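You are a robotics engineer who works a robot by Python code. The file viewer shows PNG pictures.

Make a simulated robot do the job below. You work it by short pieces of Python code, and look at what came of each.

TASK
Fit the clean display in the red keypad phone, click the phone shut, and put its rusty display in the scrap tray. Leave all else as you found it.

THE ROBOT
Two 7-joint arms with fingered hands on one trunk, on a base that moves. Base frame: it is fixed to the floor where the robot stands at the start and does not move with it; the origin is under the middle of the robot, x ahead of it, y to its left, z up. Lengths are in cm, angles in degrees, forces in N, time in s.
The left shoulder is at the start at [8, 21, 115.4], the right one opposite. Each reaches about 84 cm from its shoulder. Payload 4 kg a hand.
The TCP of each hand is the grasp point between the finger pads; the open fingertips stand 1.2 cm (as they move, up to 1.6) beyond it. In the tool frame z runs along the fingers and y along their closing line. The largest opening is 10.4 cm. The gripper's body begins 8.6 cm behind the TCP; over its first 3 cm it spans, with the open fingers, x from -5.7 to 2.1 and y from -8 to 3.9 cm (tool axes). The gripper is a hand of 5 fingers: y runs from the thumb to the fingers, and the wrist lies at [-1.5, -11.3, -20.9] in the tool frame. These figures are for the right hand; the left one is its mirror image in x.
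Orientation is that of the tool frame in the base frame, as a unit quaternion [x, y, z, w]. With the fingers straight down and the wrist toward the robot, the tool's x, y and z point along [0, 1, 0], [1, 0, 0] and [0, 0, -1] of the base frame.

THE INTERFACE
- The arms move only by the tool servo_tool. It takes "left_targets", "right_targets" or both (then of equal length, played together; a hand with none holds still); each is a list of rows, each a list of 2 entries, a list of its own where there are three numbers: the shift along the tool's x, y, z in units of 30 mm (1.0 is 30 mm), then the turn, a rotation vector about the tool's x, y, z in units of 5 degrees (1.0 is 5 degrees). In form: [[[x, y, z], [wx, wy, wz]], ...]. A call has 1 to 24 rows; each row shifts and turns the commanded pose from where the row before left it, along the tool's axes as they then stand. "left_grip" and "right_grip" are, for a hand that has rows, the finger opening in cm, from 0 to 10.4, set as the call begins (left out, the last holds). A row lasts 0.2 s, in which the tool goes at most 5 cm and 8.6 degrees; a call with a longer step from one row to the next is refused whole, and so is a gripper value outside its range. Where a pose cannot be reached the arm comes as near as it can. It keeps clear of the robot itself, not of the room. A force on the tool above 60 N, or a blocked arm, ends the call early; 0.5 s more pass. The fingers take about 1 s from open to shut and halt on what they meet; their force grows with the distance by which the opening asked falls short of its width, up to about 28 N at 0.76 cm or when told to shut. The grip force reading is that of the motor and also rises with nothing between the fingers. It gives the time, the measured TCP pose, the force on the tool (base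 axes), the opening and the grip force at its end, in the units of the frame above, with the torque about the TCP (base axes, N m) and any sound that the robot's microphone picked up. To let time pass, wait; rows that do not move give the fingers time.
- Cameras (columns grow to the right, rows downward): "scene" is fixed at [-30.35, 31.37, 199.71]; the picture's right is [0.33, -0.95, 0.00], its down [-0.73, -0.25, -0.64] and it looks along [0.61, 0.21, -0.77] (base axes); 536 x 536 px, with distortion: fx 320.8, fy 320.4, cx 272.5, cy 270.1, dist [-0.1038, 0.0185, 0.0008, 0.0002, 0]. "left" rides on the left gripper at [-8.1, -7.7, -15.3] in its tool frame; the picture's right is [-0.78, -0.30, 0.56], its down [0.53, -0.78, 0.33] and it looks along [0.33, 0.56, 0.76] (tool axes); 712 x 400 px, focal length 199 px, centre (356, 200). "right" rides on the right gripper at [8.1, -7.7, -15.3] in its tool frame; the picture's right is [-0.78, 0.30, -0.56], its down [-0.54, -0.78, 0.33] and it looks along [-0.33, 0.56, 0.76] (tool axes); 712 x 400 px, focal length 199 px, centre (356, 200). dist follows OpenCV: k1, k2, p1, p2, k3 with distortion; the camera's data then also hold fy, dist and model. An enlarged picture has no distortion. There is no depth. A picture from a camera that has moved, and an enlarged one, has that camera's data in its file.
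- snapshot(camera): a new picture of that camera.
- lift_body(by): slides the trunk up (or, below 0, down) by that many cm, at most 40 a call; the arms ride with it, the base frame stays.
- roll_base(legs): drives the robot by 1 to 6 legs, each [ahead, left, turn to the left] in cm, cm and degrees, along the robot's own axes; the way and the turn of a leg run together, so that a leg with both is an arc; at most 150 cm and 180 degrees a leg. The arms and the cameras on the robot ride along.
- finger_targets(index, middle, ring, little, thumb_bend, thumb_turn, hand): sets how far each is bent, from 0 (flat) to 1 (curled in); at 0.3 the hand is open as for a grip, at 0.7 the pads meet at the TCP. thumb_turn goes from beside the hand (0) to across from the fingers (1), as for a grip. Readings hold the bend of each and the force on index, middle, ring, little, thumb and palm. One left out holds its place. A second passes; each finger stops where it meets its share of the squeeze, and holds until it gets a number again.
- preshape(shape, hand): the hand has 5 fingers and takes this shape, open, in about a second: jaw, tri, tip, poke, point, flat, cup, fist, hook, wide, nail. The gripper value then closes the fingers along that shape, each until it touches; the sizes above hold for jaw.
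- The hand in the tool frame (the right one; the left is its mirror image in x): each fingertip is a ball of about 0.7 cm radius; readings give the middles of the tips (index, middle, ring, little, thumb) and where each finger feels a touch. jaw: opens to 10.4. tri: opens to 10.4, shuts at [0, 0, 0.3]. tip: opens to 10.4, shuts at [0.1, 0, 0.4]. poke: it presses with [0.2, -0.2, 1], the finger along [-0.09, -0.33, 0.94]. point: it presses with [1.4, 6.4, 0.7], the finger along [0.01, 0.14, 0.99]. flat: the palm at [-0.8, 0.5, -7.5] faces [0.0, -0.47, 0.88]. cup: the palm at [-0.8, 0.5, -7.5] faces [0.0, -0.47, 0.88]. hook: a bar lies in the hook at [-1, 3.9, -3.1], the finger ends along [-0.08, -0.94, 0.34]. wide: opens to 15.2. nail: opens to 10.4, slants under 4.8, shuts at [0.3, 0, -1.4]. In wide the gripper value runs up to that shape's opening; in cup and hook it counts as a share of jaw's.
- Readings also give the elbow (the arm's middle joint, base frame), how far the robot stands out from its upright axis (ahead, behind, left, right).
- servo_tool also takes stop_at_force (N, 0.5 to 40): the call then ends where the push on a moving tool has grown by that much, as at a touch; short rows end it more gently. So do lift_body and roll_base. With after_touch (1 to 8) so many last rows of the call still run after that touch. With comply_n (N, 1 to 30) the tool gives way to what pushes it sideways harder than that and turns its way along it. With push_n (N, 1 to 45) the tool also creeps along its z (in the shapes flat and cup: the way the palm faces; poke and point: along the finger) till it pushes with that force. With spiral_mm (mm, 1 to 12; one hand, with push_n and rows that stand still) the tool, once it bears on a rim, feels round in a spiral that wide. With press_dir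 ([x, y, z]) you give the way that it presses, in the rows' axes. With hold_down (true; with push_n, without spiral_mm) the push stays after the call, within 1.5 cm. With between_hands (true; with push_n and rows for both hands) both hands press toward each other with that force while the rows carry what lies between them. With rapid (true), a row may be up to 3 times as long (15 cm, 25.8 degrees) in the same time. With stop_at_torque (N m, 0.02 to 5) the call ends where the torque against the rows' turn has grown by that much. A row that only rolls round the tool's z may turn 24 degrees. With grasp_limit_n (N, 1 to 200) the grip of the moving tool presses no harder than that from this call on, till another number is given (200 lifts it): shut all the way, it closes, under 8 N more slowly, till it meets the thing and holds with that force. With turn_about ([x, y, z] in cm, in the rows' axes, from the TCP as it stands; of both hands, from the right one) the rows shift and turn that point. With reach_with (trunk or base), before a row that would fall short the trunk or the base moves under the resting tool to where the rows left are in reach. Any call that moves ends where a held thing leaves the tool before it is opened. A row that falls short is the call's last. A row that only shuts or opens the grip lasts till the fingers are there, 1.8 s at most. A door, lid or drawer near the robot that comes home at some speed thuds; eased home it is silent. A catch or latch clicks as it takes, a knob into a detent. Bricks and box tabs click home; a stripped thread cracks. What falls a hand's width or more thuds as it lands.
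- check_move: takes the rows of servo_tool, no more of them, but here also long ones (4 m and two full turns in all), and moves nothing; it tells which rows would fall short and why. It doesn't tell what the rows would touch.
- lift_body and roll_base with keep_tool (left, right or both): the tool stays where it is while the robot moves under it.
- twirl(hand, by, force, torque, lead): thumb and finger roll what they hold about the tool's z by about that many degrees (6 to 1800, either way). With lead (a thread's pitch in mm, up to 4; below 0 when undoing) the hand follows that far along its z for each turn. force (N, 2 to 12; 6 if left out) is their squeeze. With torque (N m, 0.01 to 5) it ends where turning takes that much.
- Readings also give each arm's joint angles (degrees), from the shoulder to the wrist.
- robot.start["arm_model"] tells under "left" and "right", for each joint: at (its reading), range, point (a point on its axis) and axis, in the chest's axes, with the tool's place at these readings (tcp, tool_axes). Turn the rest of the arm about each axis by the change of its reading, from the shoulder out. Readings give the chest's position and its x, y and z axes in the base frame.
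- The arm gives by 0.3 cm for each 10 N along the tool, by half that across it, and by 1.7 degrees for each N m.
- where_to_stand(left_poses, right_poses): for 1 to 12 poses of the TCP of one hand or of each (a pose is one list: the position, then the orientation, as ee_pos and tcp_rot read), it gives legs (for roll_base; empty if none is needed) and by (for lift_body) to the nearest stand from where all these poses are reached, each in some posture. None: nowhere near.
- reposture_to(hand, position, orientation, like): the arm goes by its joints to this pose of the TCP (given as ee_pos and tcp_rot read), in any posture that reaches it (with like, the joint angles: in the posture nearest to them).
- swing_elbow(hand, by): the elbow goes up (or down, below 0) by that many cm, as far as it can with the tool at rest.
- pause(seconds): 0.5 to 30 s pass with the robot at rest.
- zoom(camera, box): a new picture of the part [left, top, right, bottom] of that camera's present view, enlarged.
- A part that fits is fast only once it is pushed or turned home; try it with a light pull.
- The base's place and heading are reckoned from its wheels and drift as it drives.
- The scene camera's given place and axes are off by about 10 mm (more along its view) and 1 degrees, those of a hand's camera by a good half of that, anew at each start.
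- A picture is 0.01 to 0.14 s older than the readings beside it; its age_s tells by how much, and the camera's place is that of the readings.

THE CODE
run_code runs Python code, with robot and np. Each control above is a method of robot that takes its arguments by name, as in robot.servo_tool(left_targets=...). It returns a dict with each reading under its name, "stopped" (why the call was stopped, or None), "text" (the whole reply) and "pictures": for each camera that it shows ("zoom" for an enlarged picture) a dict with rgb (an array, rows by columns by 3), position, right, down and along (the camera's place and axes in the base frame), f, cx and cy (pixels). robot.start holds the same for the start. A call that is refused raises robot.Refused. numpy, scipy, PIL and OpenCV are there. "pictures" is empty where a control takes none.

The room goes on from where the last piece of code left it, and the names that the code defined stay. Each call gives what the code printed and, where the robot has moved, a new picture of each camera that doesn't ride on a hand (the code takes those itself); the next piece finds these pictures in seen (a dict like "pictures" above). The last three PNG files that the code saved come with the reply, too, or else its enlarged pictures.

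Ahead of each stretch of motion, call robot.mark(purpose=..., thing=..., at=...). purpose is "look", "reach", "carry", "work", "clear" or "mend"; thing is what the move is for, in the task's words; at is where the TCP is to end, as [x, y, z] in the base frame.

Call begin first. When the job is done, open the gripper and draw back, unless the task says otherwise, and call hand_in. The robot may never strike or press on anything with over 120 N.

Request:
begin()

```text
The code runs in /workdir/runs/start0.
time: 0.0
left_ee_pos: [51.23, 25.98, 88.19]
left_tcp_rot: [0.707, 0.707, 0.0, 0.0]
left_wrist_force: [-0.1, 0.7, 0.5]
left_wrist_torque: [-0.03, -0.01, 0.02]
left_finger_gap: 10.38
left_grip_force: 0.1
left_shape: jaw
left_bend: [0.3, 0.3, 0.3, 0.3, 0.3, 0.97]
left_finger forces: [0.0, 0.0, 0.0, 0.1, 0.0, 0.1]
left_fingertips: [[-0.62, 5.84, 0.26], [1.06, 5.88, 0.44], [2.77, 5.99, 0.02], [4.28, 5.71, -1.92], [0.01, -5.92, 0.17]]
left_joint angles: [12.2, 26.4, -0.6, 105.8, 7.2, -95.6, -8.4]
left_elbow: [19.43, 23.63, 87.77]
right_ee_pos: [48.45, -16.2, 96.77]
right_tcp_rot: [0.707, 0.707, -0.001, 0.0]
right_wrist_force: [-0.2, 0.9, 0.4]
right_wrist_torque: [0.05, 0.03, -0.02]
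right_finger_gap: 10.36
right_grip_force: 0.0
right_shape: jaw
right_bend: [0.3, 0.3, 0.3, 0.3, 0.3, 0.97]
right_finger forces: [0.1, 0.0, 0.0, 0.0, 0.0, 0.1]
right_fingertips: [[0.6, 5.77, 0.31], [-1.15, 5.96, 0.4], [-2.77, 5.86, -0.02], [-4.38, 5.79, -1.85], [0.02, -5.93, 0.19]]
right_joint angles: [-2.6, 37.6, -4.7, 114.3, -1.7, -115.0, 6.0]
right_elbow: [25.0, -20.17, 90.51]
trunk travel left (down, up): [-52.9, 31.1]
robot x, y, heading: [0.34, -0.08, 0.2]
stands out: [59.0, 27.0, 32.3, 27.7]
chest position: [0.24, 0.06, 115.35]
chest axes: [[1.0, 0.0, -0.0025], [0.0, 1.0, -0.0003], [0.0025, 0.0003, 1.0]]
at 0 s; pictures: scene
```

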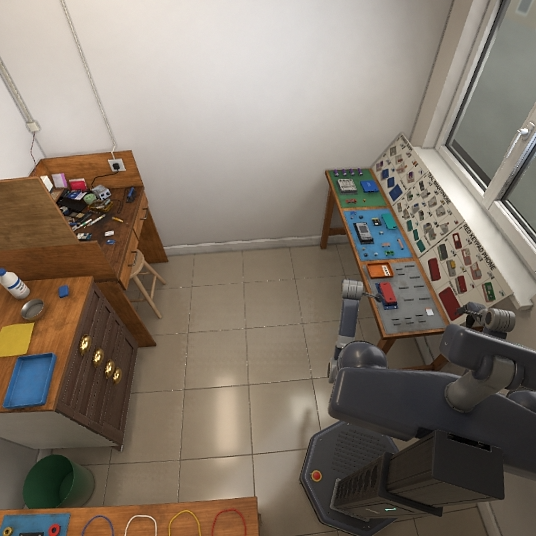

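```python
from PIL import Image
import os
print(robot.start.keys())
print(robot.start['arm_model'])
def save(p,name,scale=1):
    im=Image.fromarray(p['rgb'])
    if scale!=1: im=im.resize((int(im.width*scale),int(im.height*scale)),Image.LANCZOS)
    im.save(name)
z=robot.zoom(camera='scene',box=[340,230,470,360]); 
print(z['text'])
p=z['pictures']['zoom']; print({k:v for k,v in p.items() if k!='rgb'}, p['rgb'].shape)
save(p,'a.png')
l=robot.snapshot(camera='left'); save(l['pictures']['left'],'b.png')
r=robot.snapshot(camera='right'); save(r['pictures']['right'],'c.png')
print(l['text'])
```

```text
dict_keys(['stopped', 'text', 'time', 'left_ee_pos', 'left_tcp_rot', 'left_wrist_force', 'left_wrist_torque', 'left_finger_gap', 'left_grip_force', 'left_shape', 'left_bend', 'left_finger forces', 'left_fingertips', 'left_joint angles', 'left_elbow', 'right_ee_pos', 'right_tcp_rot', 'right_wrist_force', 'right_wrist_torque', 'right_finger_gap', 'right_grip_force', 'right_shape', 'right_bend', 'right_finger forces', 'right_fingertips', 'right_joint angles', 'right_elbow', 'trunk travel left (down, up)', 'robot x, y, heading', 'stands out', 'chest position', 'chest axes', 'pictures', 'arm_model'])
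{'left': {'at': [12.2, 26.4, -0.64, 105.79, 7.24, -95.62, -8.44], 'range': [[-107.0, 107.0], [-66.0, 124.0], [-147.0, 147.0], [2.0, 147.0], [-164.0, 164.0], [-115.0, 115.0], [-172.0, 172.0]], 'point': [[7.7, 20.97, 7.03], [7.71, 20.97, 0.03], [11.64, 21.82, -8.02], [19.07, 23.44, -27.7], [24.71, 24.56, -19.75], [39.49, 27.54, -6.01], [43.72, 27.54, -11.59]], 'axis': [[-0.0025, -0.0003, 1.0], [0.2113, -0.9774, 0.0003], [-0.4369, -0.0942, 0.8946], [0.2015, -0.9795, -0.0047], [-0.7247, -0.1459, -0.6735], [0.1169, -0.9892, 0.0885], [-0.6049, -0.0002, 0.7963]], 'slides': [False, False, False, False, False, False, False], 'tcp': [50.92, 26.04, -26.89], 'tool_axes': [[0.0, 1.0, 0.0003], [1.0, 0.0, 0.0039], [0.0039, 0.0003, -1.0]]}, 'right': {'at': [-2.63, 37.64, -4.66, 114.32, -1.68, -115.02, 6.04], 'range': [[-107.0, 107.0], [-66.0, 124.0], [-147.0, 147.0], [2.0, 147.0], [-164.0, 164.0], [-115.0, 115.0], [-172.0, 172.0]], 'point': [[7.7, -21.03, 7.02], [7.71, -21.03, 0.02], [13.22, -20.78, -7.09], [24.51, -20.42, -24.91], [27.18, -19.65, -15.5], [36.59, -17.71, 2.49], [40.83, -17.71, -3.09]], 'axis': [[0.0025, 0.0003, -1.0], [0.0458, -0.9989, -0.0001], [0.612, 0.0282, -0.7904], [0.1098, -0.9927, 0.0496], [0.4616, 0.0951, 0.882], [0.0839, -0.9945, 0.0633], [0.605, 0.0003, -0.7962]], 'slides': [False, False, False, False, False, False, False], 'tcp': [48.02, -16.2, -18.39], 'tool_axes': [[-0.0001, 1.0, 0.0003], [1.0, 0.0001, 0.004], [0.004, 0.0003, -1.0]]}}
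3.85 times; it has an f, cx and cy of its own
{'position': array([-30.35,  31.37, 199.71]), 'right': array([ 0.3267, -0.9451,  0.    ]), 'down': array([-0.726 , -0.2509, -0.6403]), 'along': array([ 0.6052,  0.2092, -0.7681]), 'f': 1233.8, 'cx': -260.9, 'cy': 167.2, 'age_s': 0.042} (536, 536, 3)
taken
at 0 s; pictures: a.png, b.png, c.png
```

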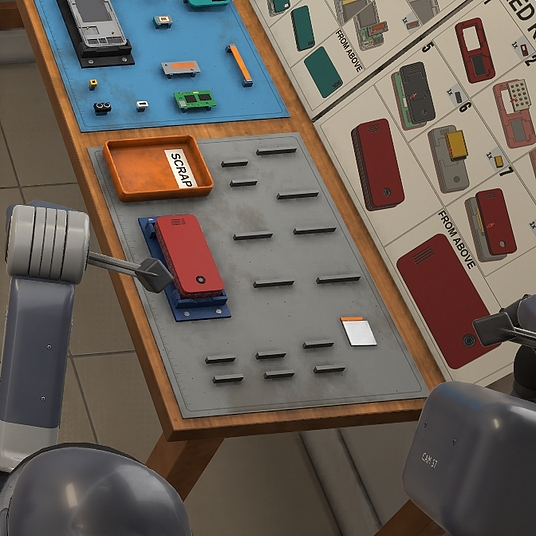

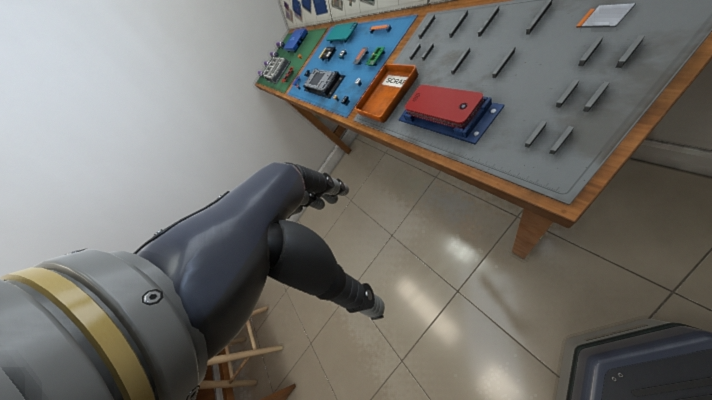

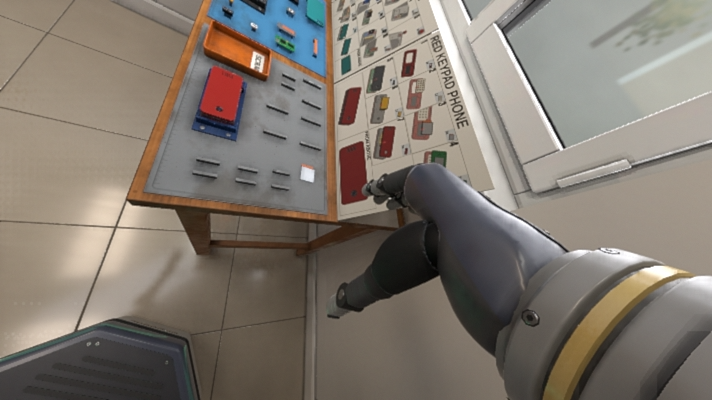

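```python
z=robot.zoom(camera='scene',box=[415,215,515,325]); p=z['pictures']['zoom']; print(p['rgb'].shape); 
im=Image.fromarray(p['rgb']).rotate(70,expand=True,resample=Image.BICUBIC); im=im.resize((im.width*3//2,im.height*3//2),Image.LANCZOS); im.save('a.png')
z=robot.zoom(camera='right',box=[325,30,485,210]); p=z['pictures']['zoom']; print(p['rgb'].shape); 
im=Image.fromarray(p['rgb']).rotate(90,expand=True); im=im.resize((im.width*2,im.height*2),Image.LANCZOS); im.save('b.png')
z=robot.zoom(camera='left',box=[390,70,520,150]); p=z['pictures']['zoom']; print(p['rgb'].shape); save(p,'c.png',1.5)
```

```text
(536, 536, 3)
(400, 712, 3)
(400, 712, 3)
at 0 s; pictures: a.png, b.png, c.png
```

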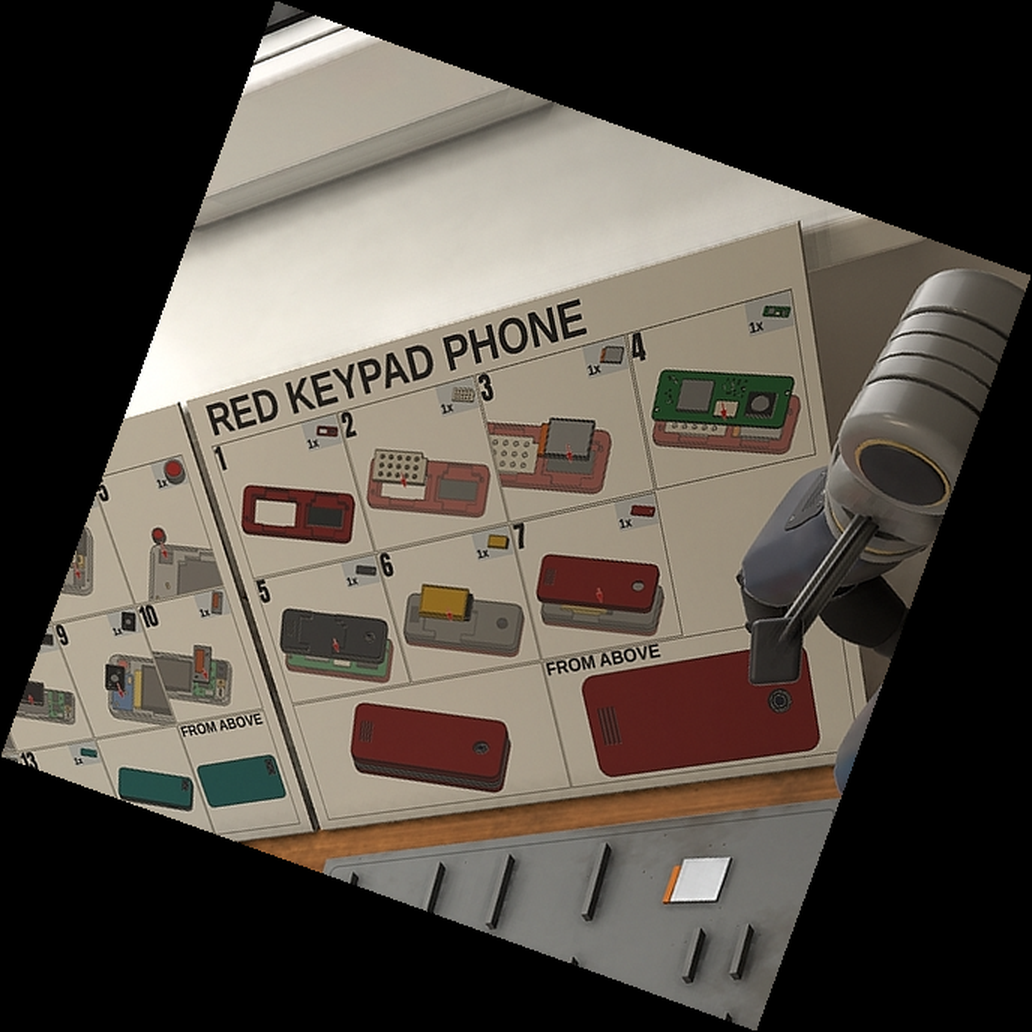

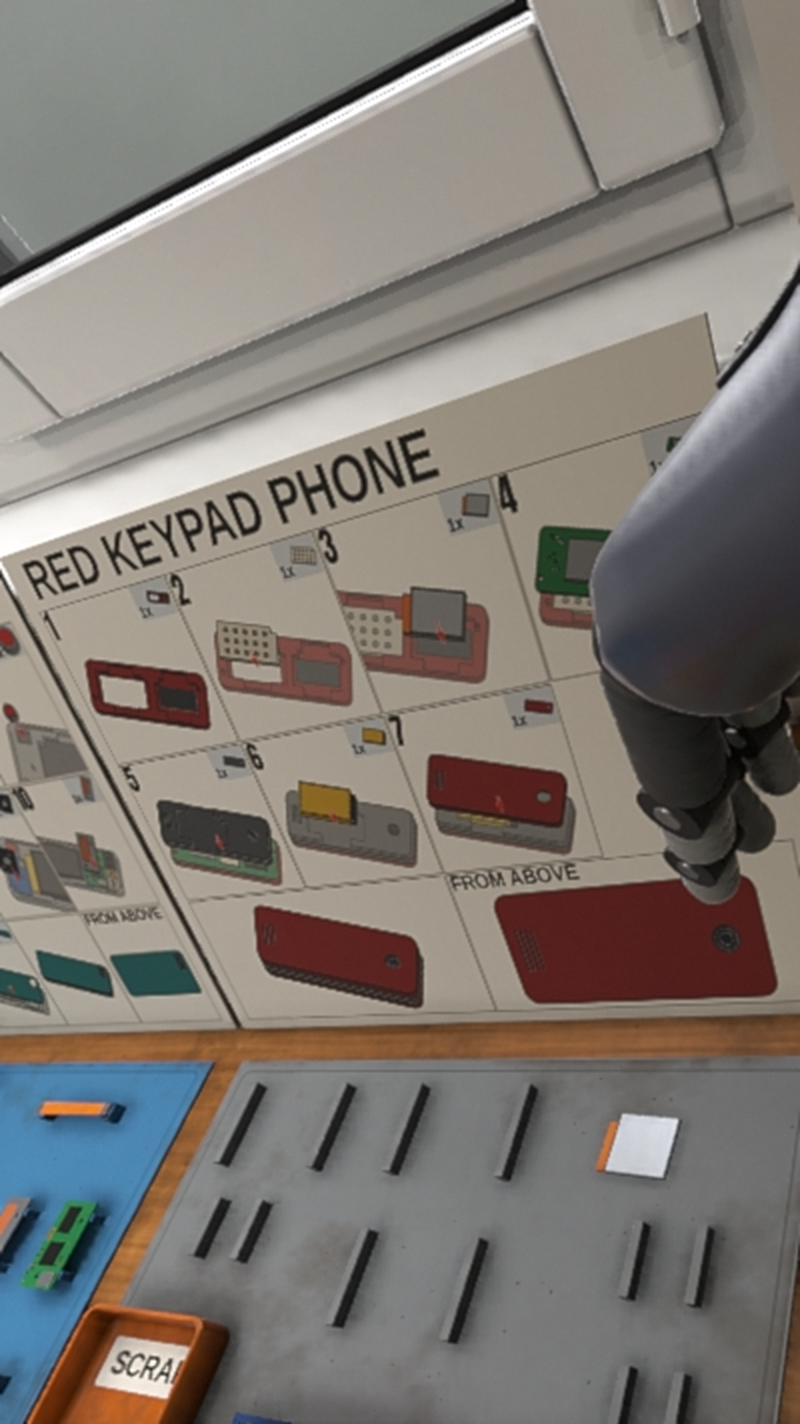

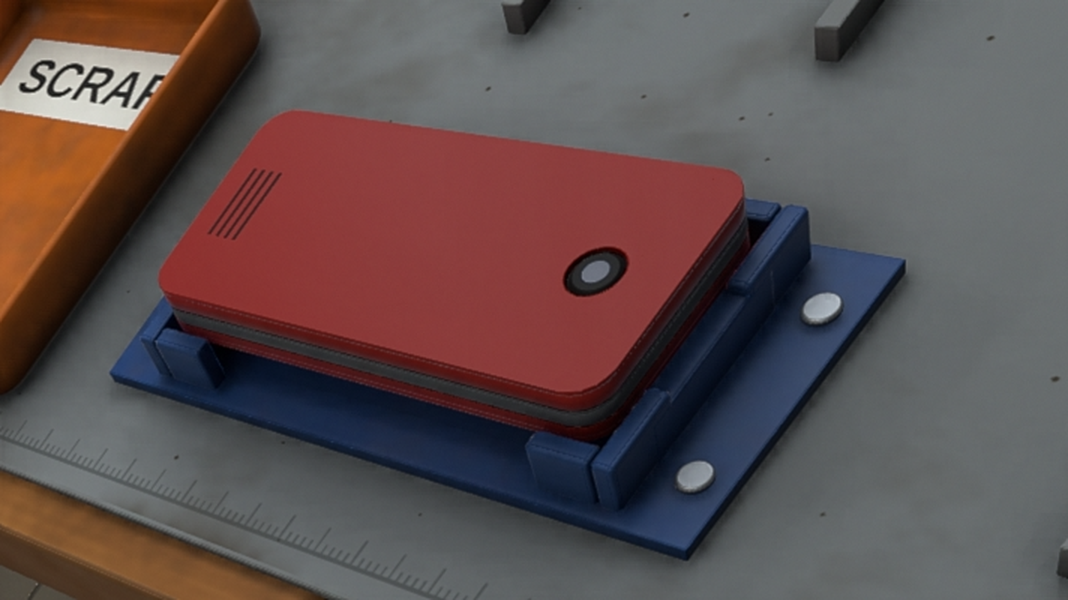

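```python
def zm(cam,box):
    z=robot.zoom(camera=cam,box=[float(b) for b in box]); return z['pictures']['zoom']
def rot_save(p,name,ang,s=2):
    im=Image.fromarray(p['rgb']); im=im.resize((int(im.width*s),int(im.height*s)),Image.LANCZOS).rotate(ang,expand=True,resample=Image.BICUBIC); im.save(name)
rot_save(zm('scene',[445,225,495,275]),'a.png',70,1.6)
rot_save(zm('scene',[460,265,510,315]),'b.png',70,1.6)
rot_save(zm('scene',[425,245,475,295]),'c.png',70,1.6)
```

```text
at 0 s; pictures: a.png, b.png, c.png
```

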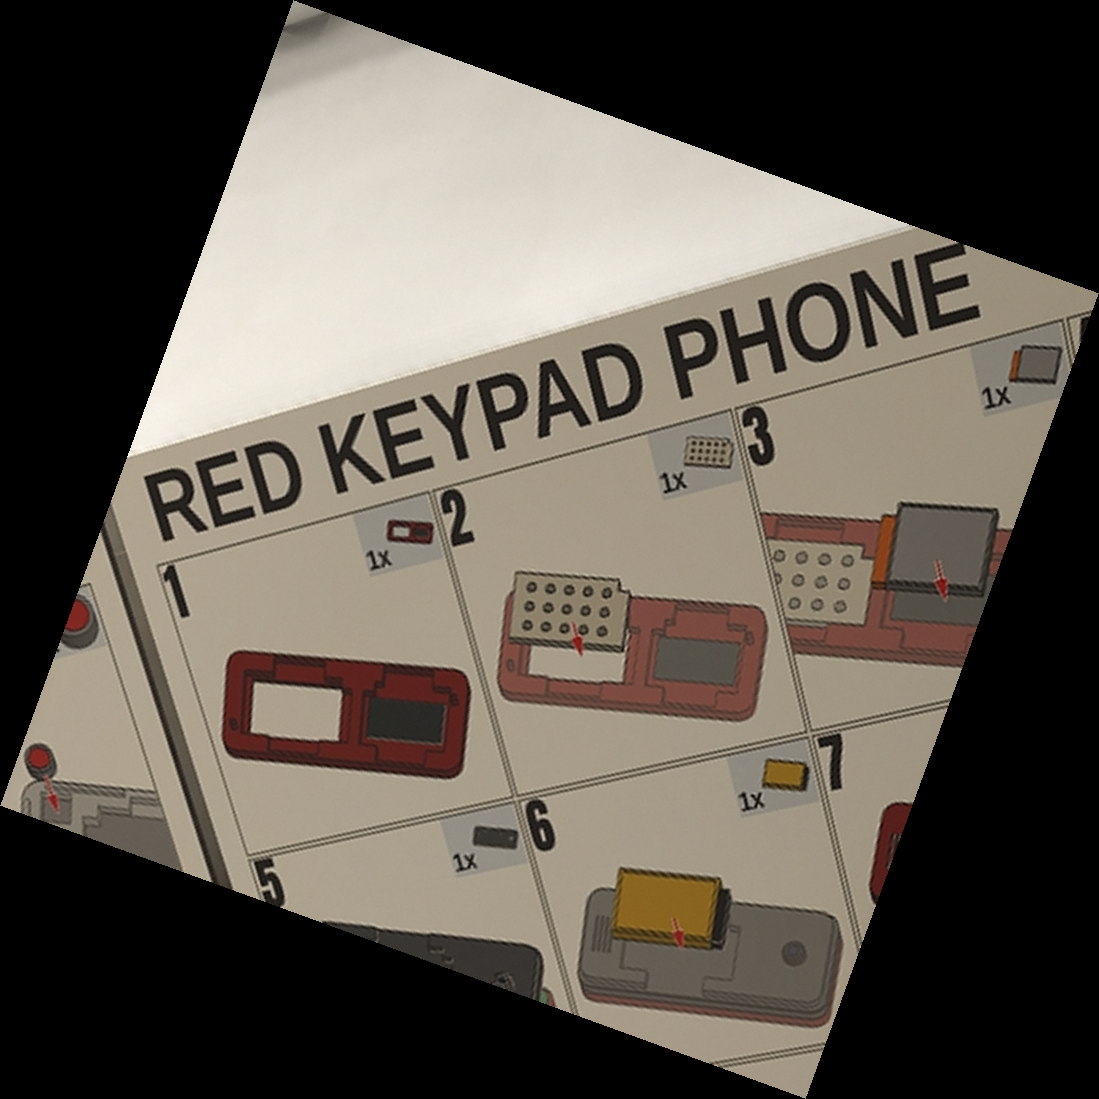

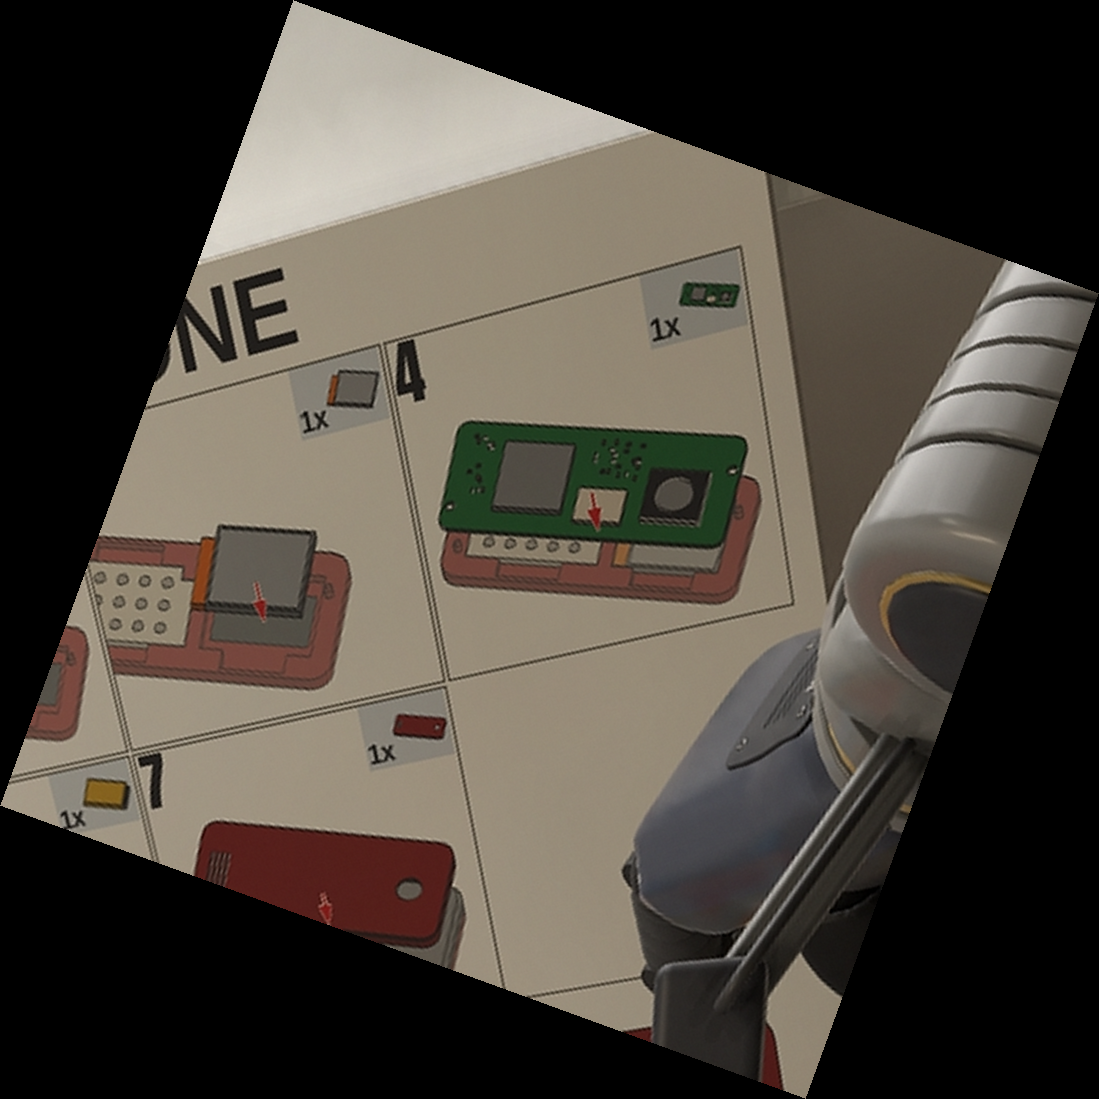

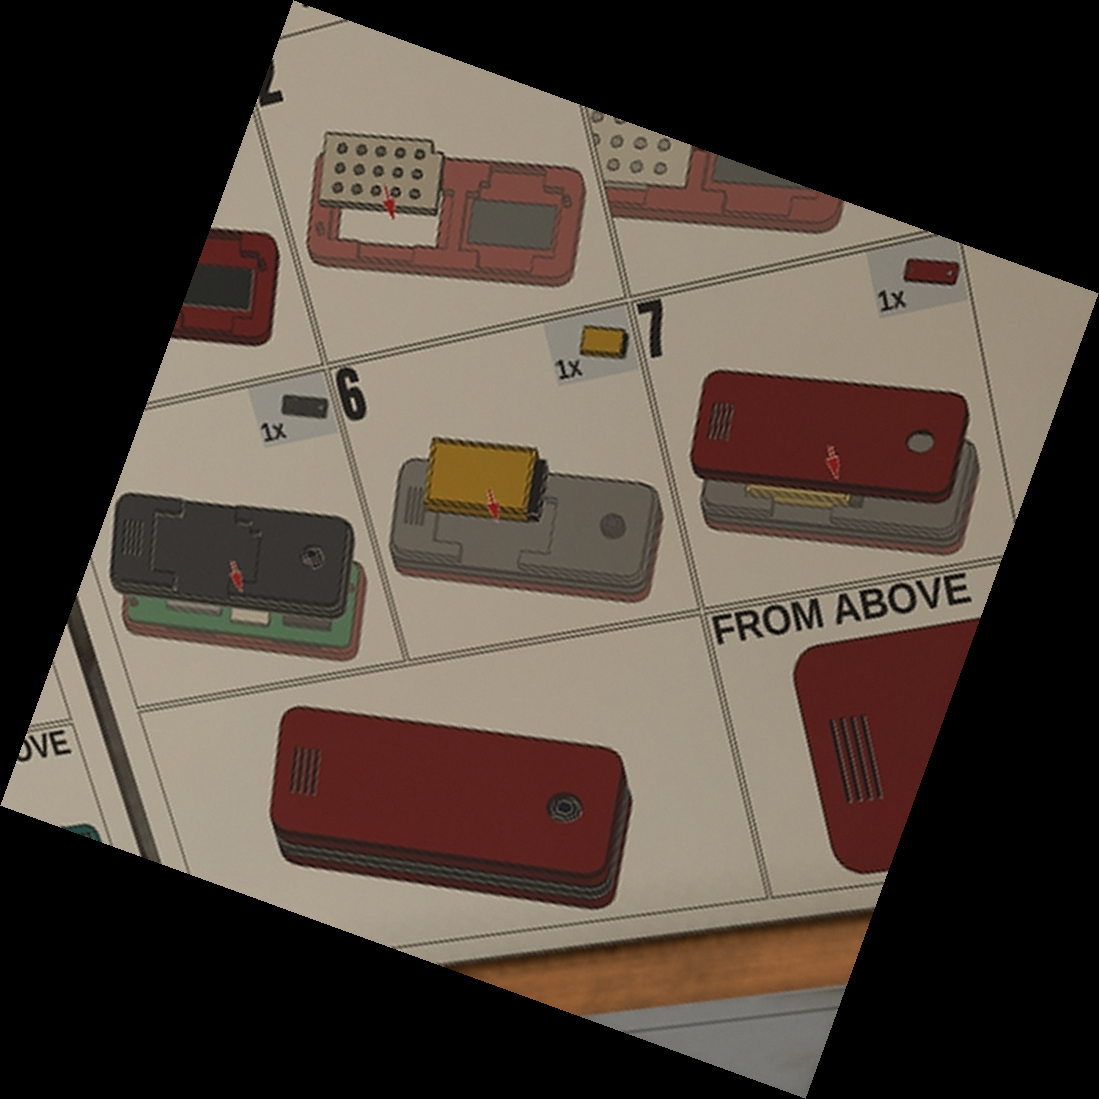

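```python
import cv2
from scipy.spatial.transform import Rotation as Rot
def ray(p,u,v):
    d=p['along']+p['right']*(u-p['cx'])/p['f']+p['down']*(v-p['cy'])/p['f']
    return d/np.linalg.norm(d)
def hit(p,u,v,z):
    d=ray(p,u,v); t=(z-p['position'][2])/d[2]; return p['position']+t*d
def proj(p,X):
    X=np.atleast_2d(np.array(X,float))-p['position']
    M=np.array([p['right'],p['down'],p['along']]).T
    c=X@np.linalg.inv(M).T
    return np.stack([p['cx']+p['f']*c[:,0]/c[:,2],p['cy']+p['f']*c[:,1]/c[:,2]],1)
def tri(obs):
    A=np.zeros((3,3));b=np.zeros(3)
    for p,u,v in obs:
        d=ray(p,u,v);M=np.eye(3)-np.outer(d,d);A+=M;b+=M@p['position']
    X=np.linalg.solve(A,b)
    res=[np.linalg.norm(np.cross(X-p['position'],ray(p,u,v))) for p,u,v in obs]
    return X,np.round(res,2)
np.set_printoptions(precision=2,suppress=True,linewidth=150)
S0=zm('scene',[362,255,447,340]); L0=zm('left',[340,0,712,210]); R0=zm('right',[110,20,410,230])
save(S0,'a.png',2);save(L0,'b.png',2);save(R0,'c.png',2)
for p in (S0,L0,R0): print({k:v for k,v in p.items() if k!='rgb'})
```

```text
{'position': array([-30.35,  31.37, 199.71]), 'right': array([ 0.33, -0.95,  0.  ]), 'down': array([-0.73, -0.25, -0.64]), 'along': array([ 0.61,  0.21, -0.77]), 'f': 1896.6, 'cx': -533.3, 'cy': 100.2, 'age_s': 0.042}
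{'position': array([ 43.66,  17.98, 103.36]), 'right': array([-0.3 , -0.78, -0.56]), 'down': array([-0.78,  0.53, -0.33]), 'along': array([ 0.55,  0.33, -0.76]), 'f': 379.6, 'cx': 33.9, 'cy': 381.0, 'age_s': 0.047}
{'position': array([ 41.01,  -8.11, 112.  ]), 'right': array([ 0.3 , -0.78,  0.56]), 'down': array([-0.78, -0.53, -0.33]), 'along': array([ 0.55, -0.34, -0.76]), 'f': 379.6, 'cx': 538.9, 'cy': 342.9, 'age_s': 0.043}
at 0 s; pictures: a.png, b.png, c.png
```

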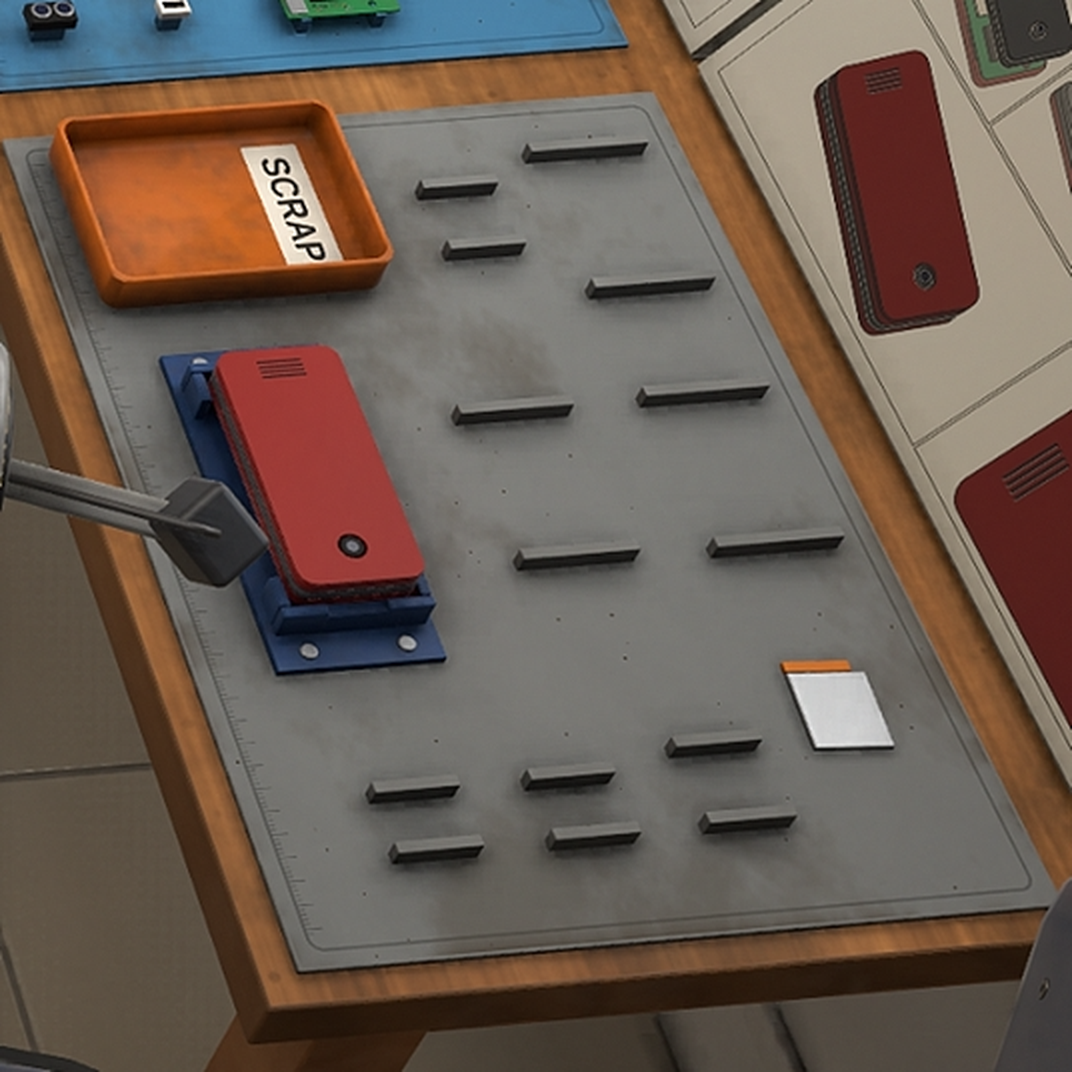

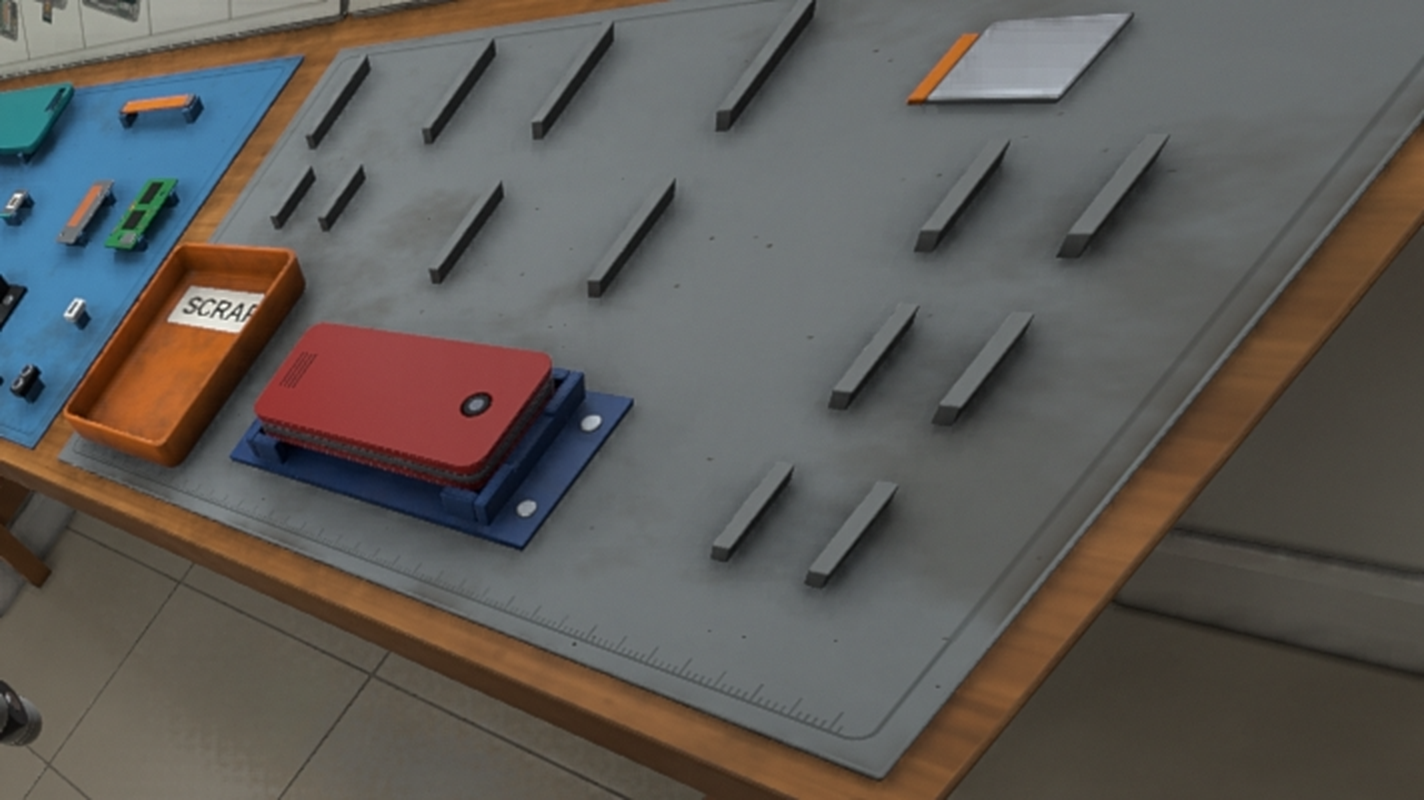

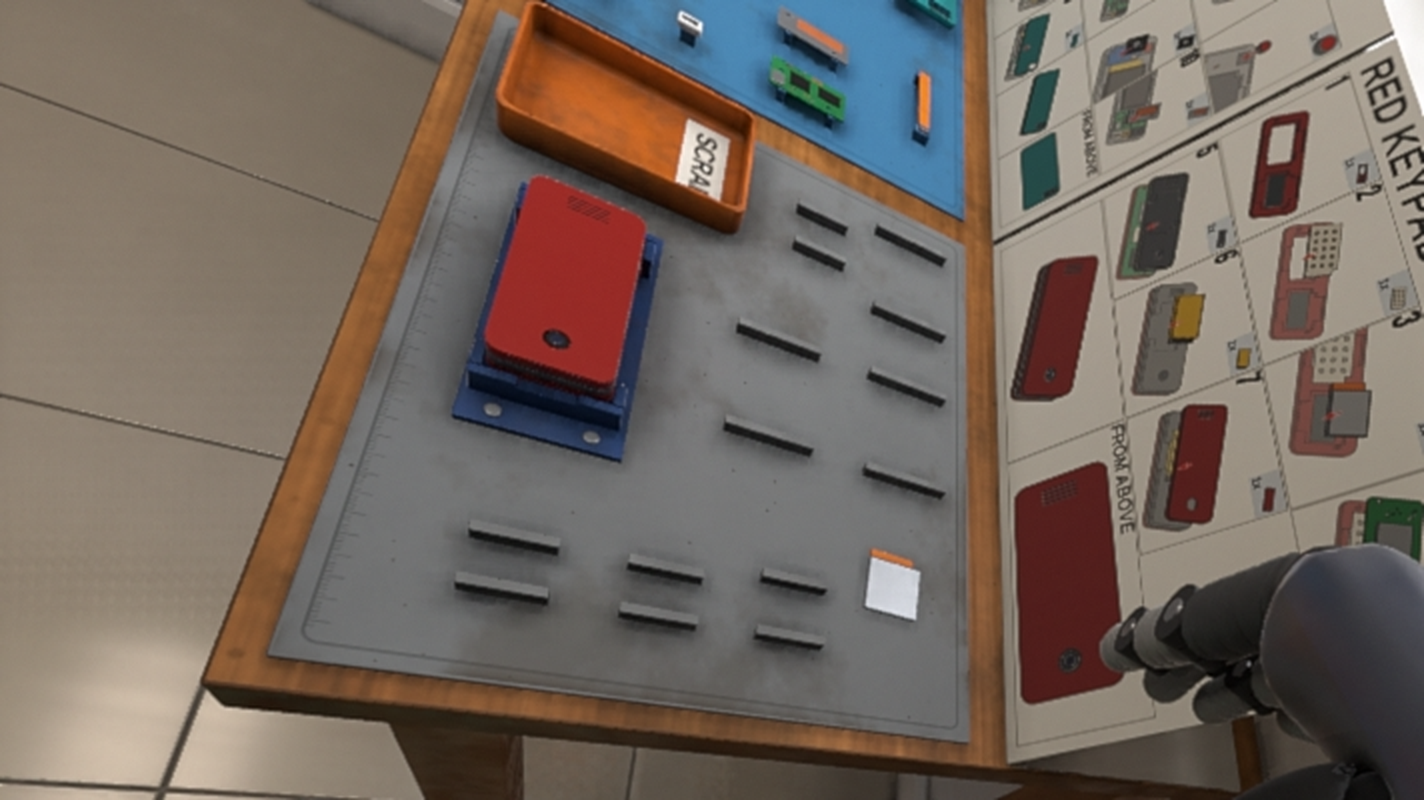

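```python
pts={
'lens':[(352,546),(476,404),(556,339)],
'boltL':[(309,651),(526,509),(492,409)],
'boltR':[(407,643),(591,423),(591,437)],
'matNL':[(299,970),(880,776),(269,655)],
'plateNR':[(445,657),(632,399),(622,458)],
'plateNL':[(276,671),(522,545),(452,415)],
'dispNL':[(814,747),(1058,97),(865,608)],
'dispNR':[(893,744),(1132,13),(916,619)],
'flexFL':[(780,662),(908,101),(872,549)],
'matFR':[(652,93),(342,49),(963,245)],
}
for k,v in pts.items():
    o=[(p,u/2-.25,w/2-.25) for p,(u,w) in zip((S0,L0,R0),v)]
    print(k,*tri(o),'LR',*tri(o[1:]))
```

```text
lens [66.54  7.43 77.01] [1.24 0.79 0.55] LR [66.61  7.85 76.08] [0.06 0.06]
boltL [62.84  7.99 74.61] [1.24 0.92 0.48] LR [63.06  8.42 73.25] [0. 0.]
boltR [64.6   4.39 74.43] [1.23 0.83 0.49] LR [64.68  4.74 73.39] [0. 0.]
matNL [48.91  6.63 74.39] [1.04 1.02 0.47] LR [48.85  6.93 72.54] [0.12 0.12]
plateNR [64.67  2.84 74.15] [1.2  0.81 0.44] LR [64.7   3.16 73.21] [0.04 0.04]
plateNL [61.64  8.96 74.4 ] [1.18 0.86 0.54] LR [61.85  9.36 72.99] [0.05 0.05]
dispNL [ 65.41 -11.14  73.73] [1.13 0.63 0.52] LR [ 65.1  -10.9   73.29] [0.05 0.05]
dispNR [ 66.59 -14.01  73.74] [1.09 0.66 0.47] LR [ 66.2  -13.71  73.45] [0.14 0.14]
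flexFL [69.17 -9.78 73.6 ] [1.13 0.63 0.53] LR [68.77 -9.45 73.31] [0.09 0.09]
matFR [99.18 -3.3  73.06] [1.22 0.36 0.88] LR [97.89 -2.67 73.37] [0.06 0.06]
at 0 s; pictures: none, as the robot has not moved
```

```python
def zat(cam,X,half,ref=None):
    p=robot.snapshot(camera=cam)['pictures'][cam]
    u,v=proj(p,X)[0]
    h,w=p['rgb'].shape[:2]
    hv=half*h/w
    u=min(max(u,half),w-half); v=min(max(v,hv),h-hv)
    return zm(cam,[u-half,v-hv,u+half,v+hv])
A=zat('left',[68,9,75],45); B=zat('left',[67,-11.5,73.3],45); C=zat('right',[69,9,75],60)
print(A['f'],B['f'],C['f'])
save(A,'a.png',2);save(B,'b.png',2);save(C,'c.png',2)
```

```text
1575.2 1575.2 1182.3
at 0 s; pictures: a.png, b.png, c.png
```

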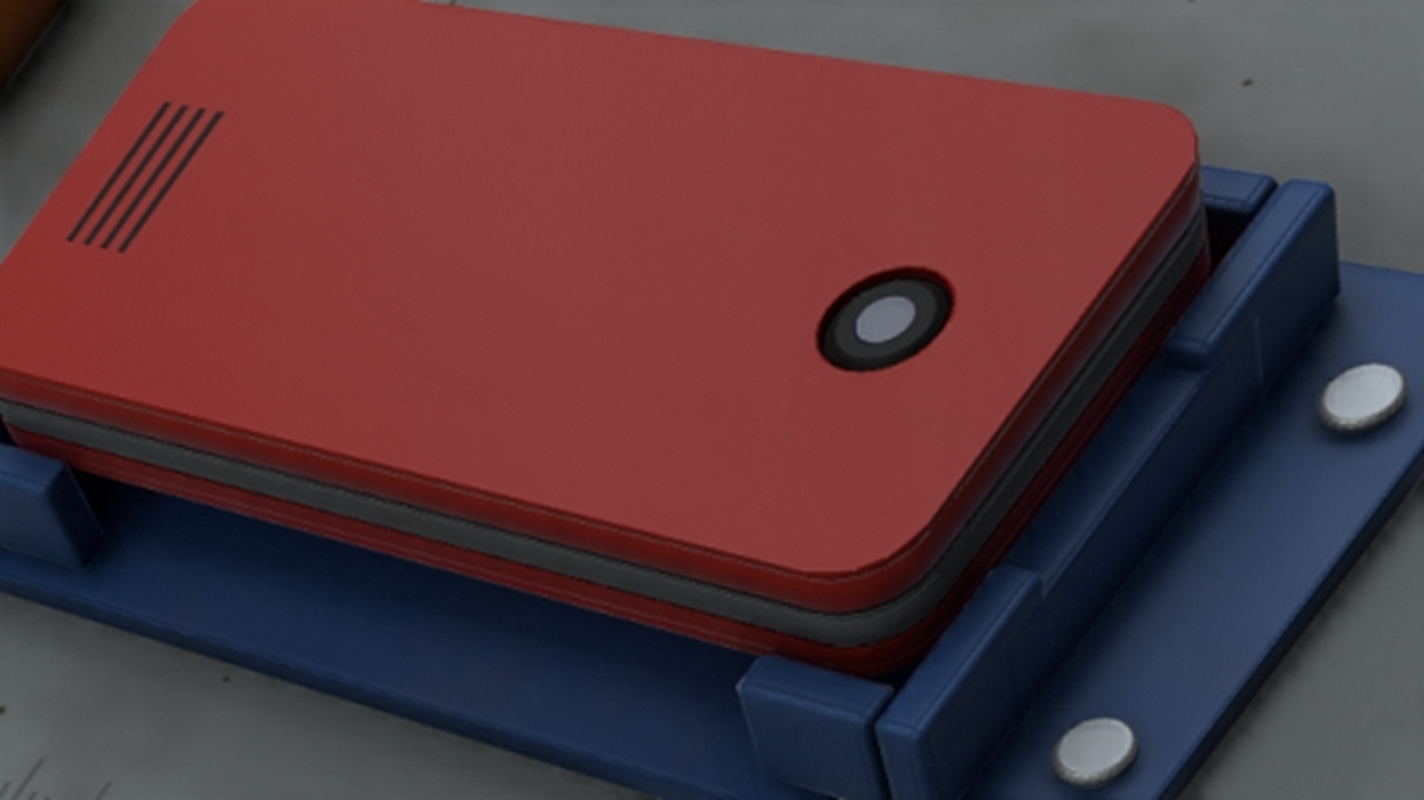

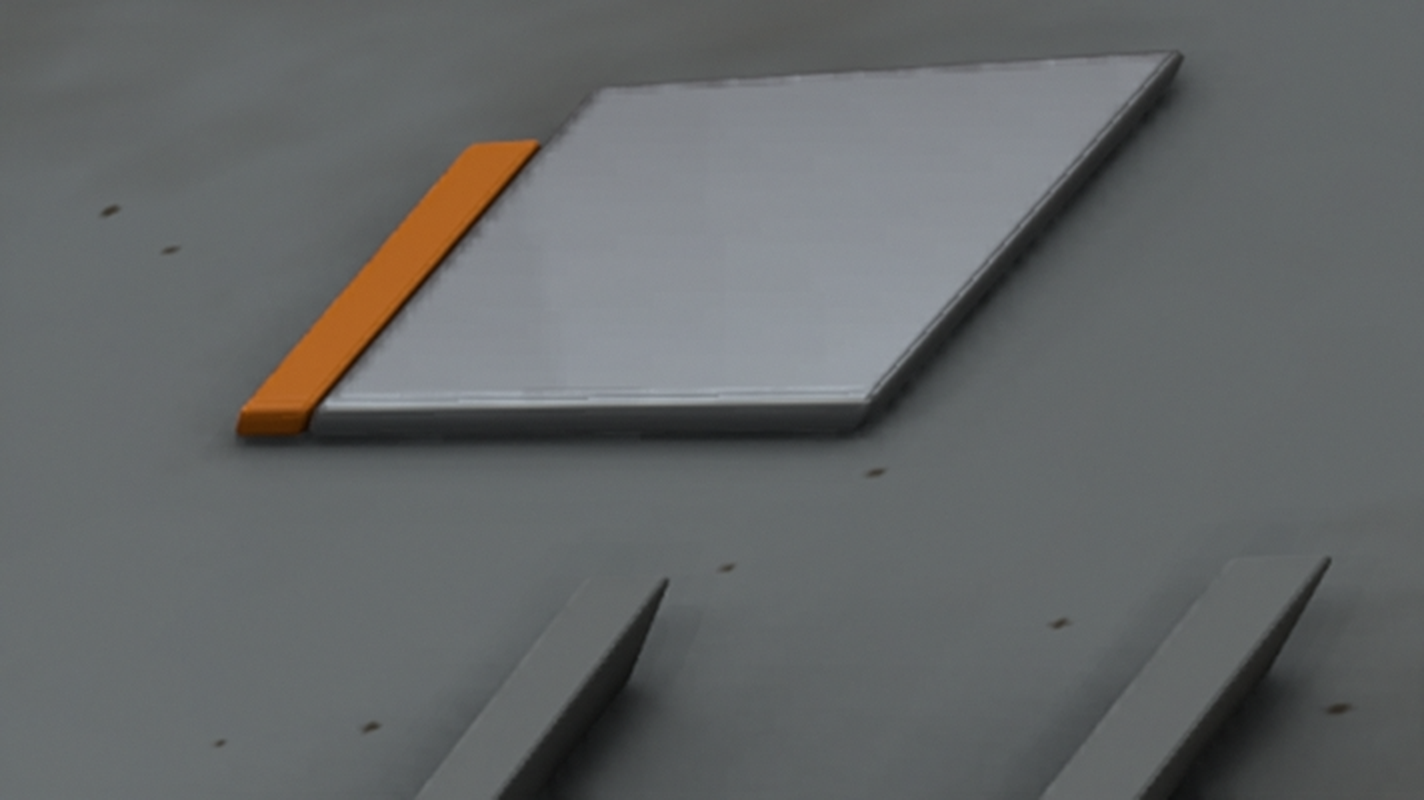

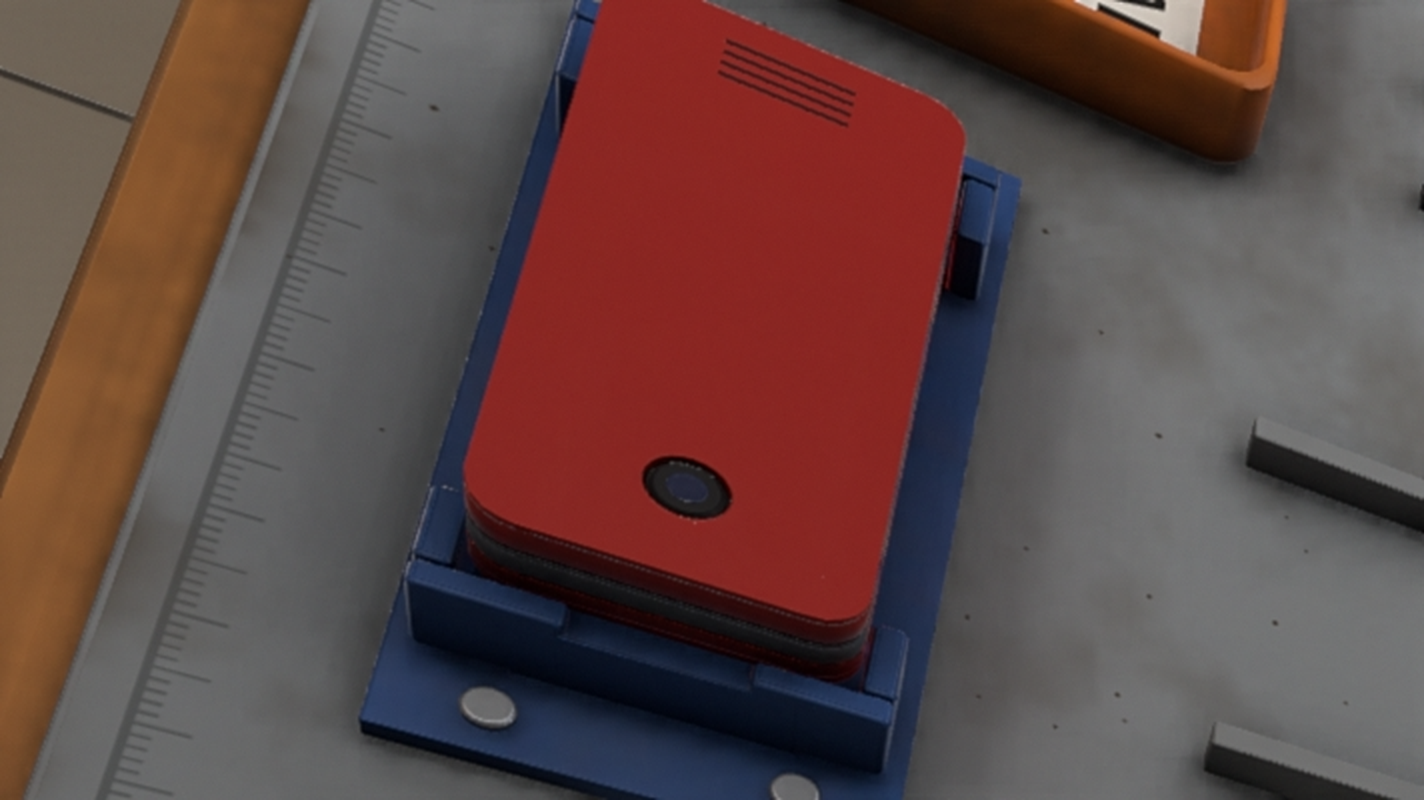

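```python
def rect(p,c,ex,ey,z,w,h,s):
    # top view: image right = ex, image up = ey, s px/cm
    us,vs=np.meshgrid(np.arange(int(w*s)),np.arange(int(h*s)))
    a=(us-w*s/2)/s; b=-(vs-h*s/2)/s
    X=np.stack([c[0]+a*ex[0]+b*ey[0],c[1]+a*ex[1]+b*ey[1],np.full(a.shape,float(z))],-1).reshape(-1,3)
    uv=proj(p,X).reshape(a.shape+(2,)).astype(np.float32)
    return cv2.remap(p['rgb'],uv[...,0],uv[...,1],cv2.INTER_CUBIC)
def grid(im,w,h,s,step=1,col=(255,255,0)):
    im=im.copy();o=im.copy()
    for k in np.arange(-np.floor(w/2/step)*step,w/2,step):
        x=int(round(w*s/2+k*s)); cv2.line(o,(x,0),(x,im.shape[0]),col,1); cv2.putText(im,'%g'%k,(x+2,12),0,.4,col,1);cv2.putText(o,'%g'%k,(x+2,12),0,.4,col,1)
    for k in np.arange(-np.floor(h/2/step)*step,h/2,step):
        y=int(round(h*s/2-k*s)); cv2.line(o,(0,y),(im.shape[1],y),col,1); cv2.putText(im,'%g'%k,(2,y-2),0,.4,col,1);cv2.putText(o,'%g'%k,(2,y-2),0,.4,col,1)
    return cv2.addWeighted(im,.7,o,.3,0)
a=hit(R0,269/2,655/2,73.1); b=hit(R0,500/2,12/2,73.1); c=hit(R0,967/2,742/2,73.1)
print(a,b,c,np.degrees(np.arctan2(*(b-a)[[1,0]])),np.degrees(np.arctan2(*(c-a)[[1,0]])))
th=np.radians(-65); fw=np.array([np.cos(th),np.sin(th)]); rt=np.array([fw[1],-fw[0]])
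Image.fromarray(grid(rect(R0,[74,2],rt,fw,73.1,56,36,22),56,36,22,5)).save('a.png')
Sall=zm('scene',[150,100,536,486])
Image.fromarray(grid(rect(Sall,[60,50],[0,-1],[1,0],0,240,240,4),240,240,4,20)).save('b.png')
save(Sall,'c.png',2)
for u,v in [(524,257)]: print('leg',hit(l['pictures']['left'],u,v,0))
print('leg',hit(r['pictures']['right'],203,255,0))
```

```text
[48.85  6.7  73.1 ] [85.42 23.59 73.1 ] [ 61.35 -19.91  73.1 ] 24.79296095172164 -64.84073101873136
leg [50.1   4.83  0.  ]
leg [50.84  1.59  0.  ]
at 0 s; pictures: a.png, b.png, c.png
```

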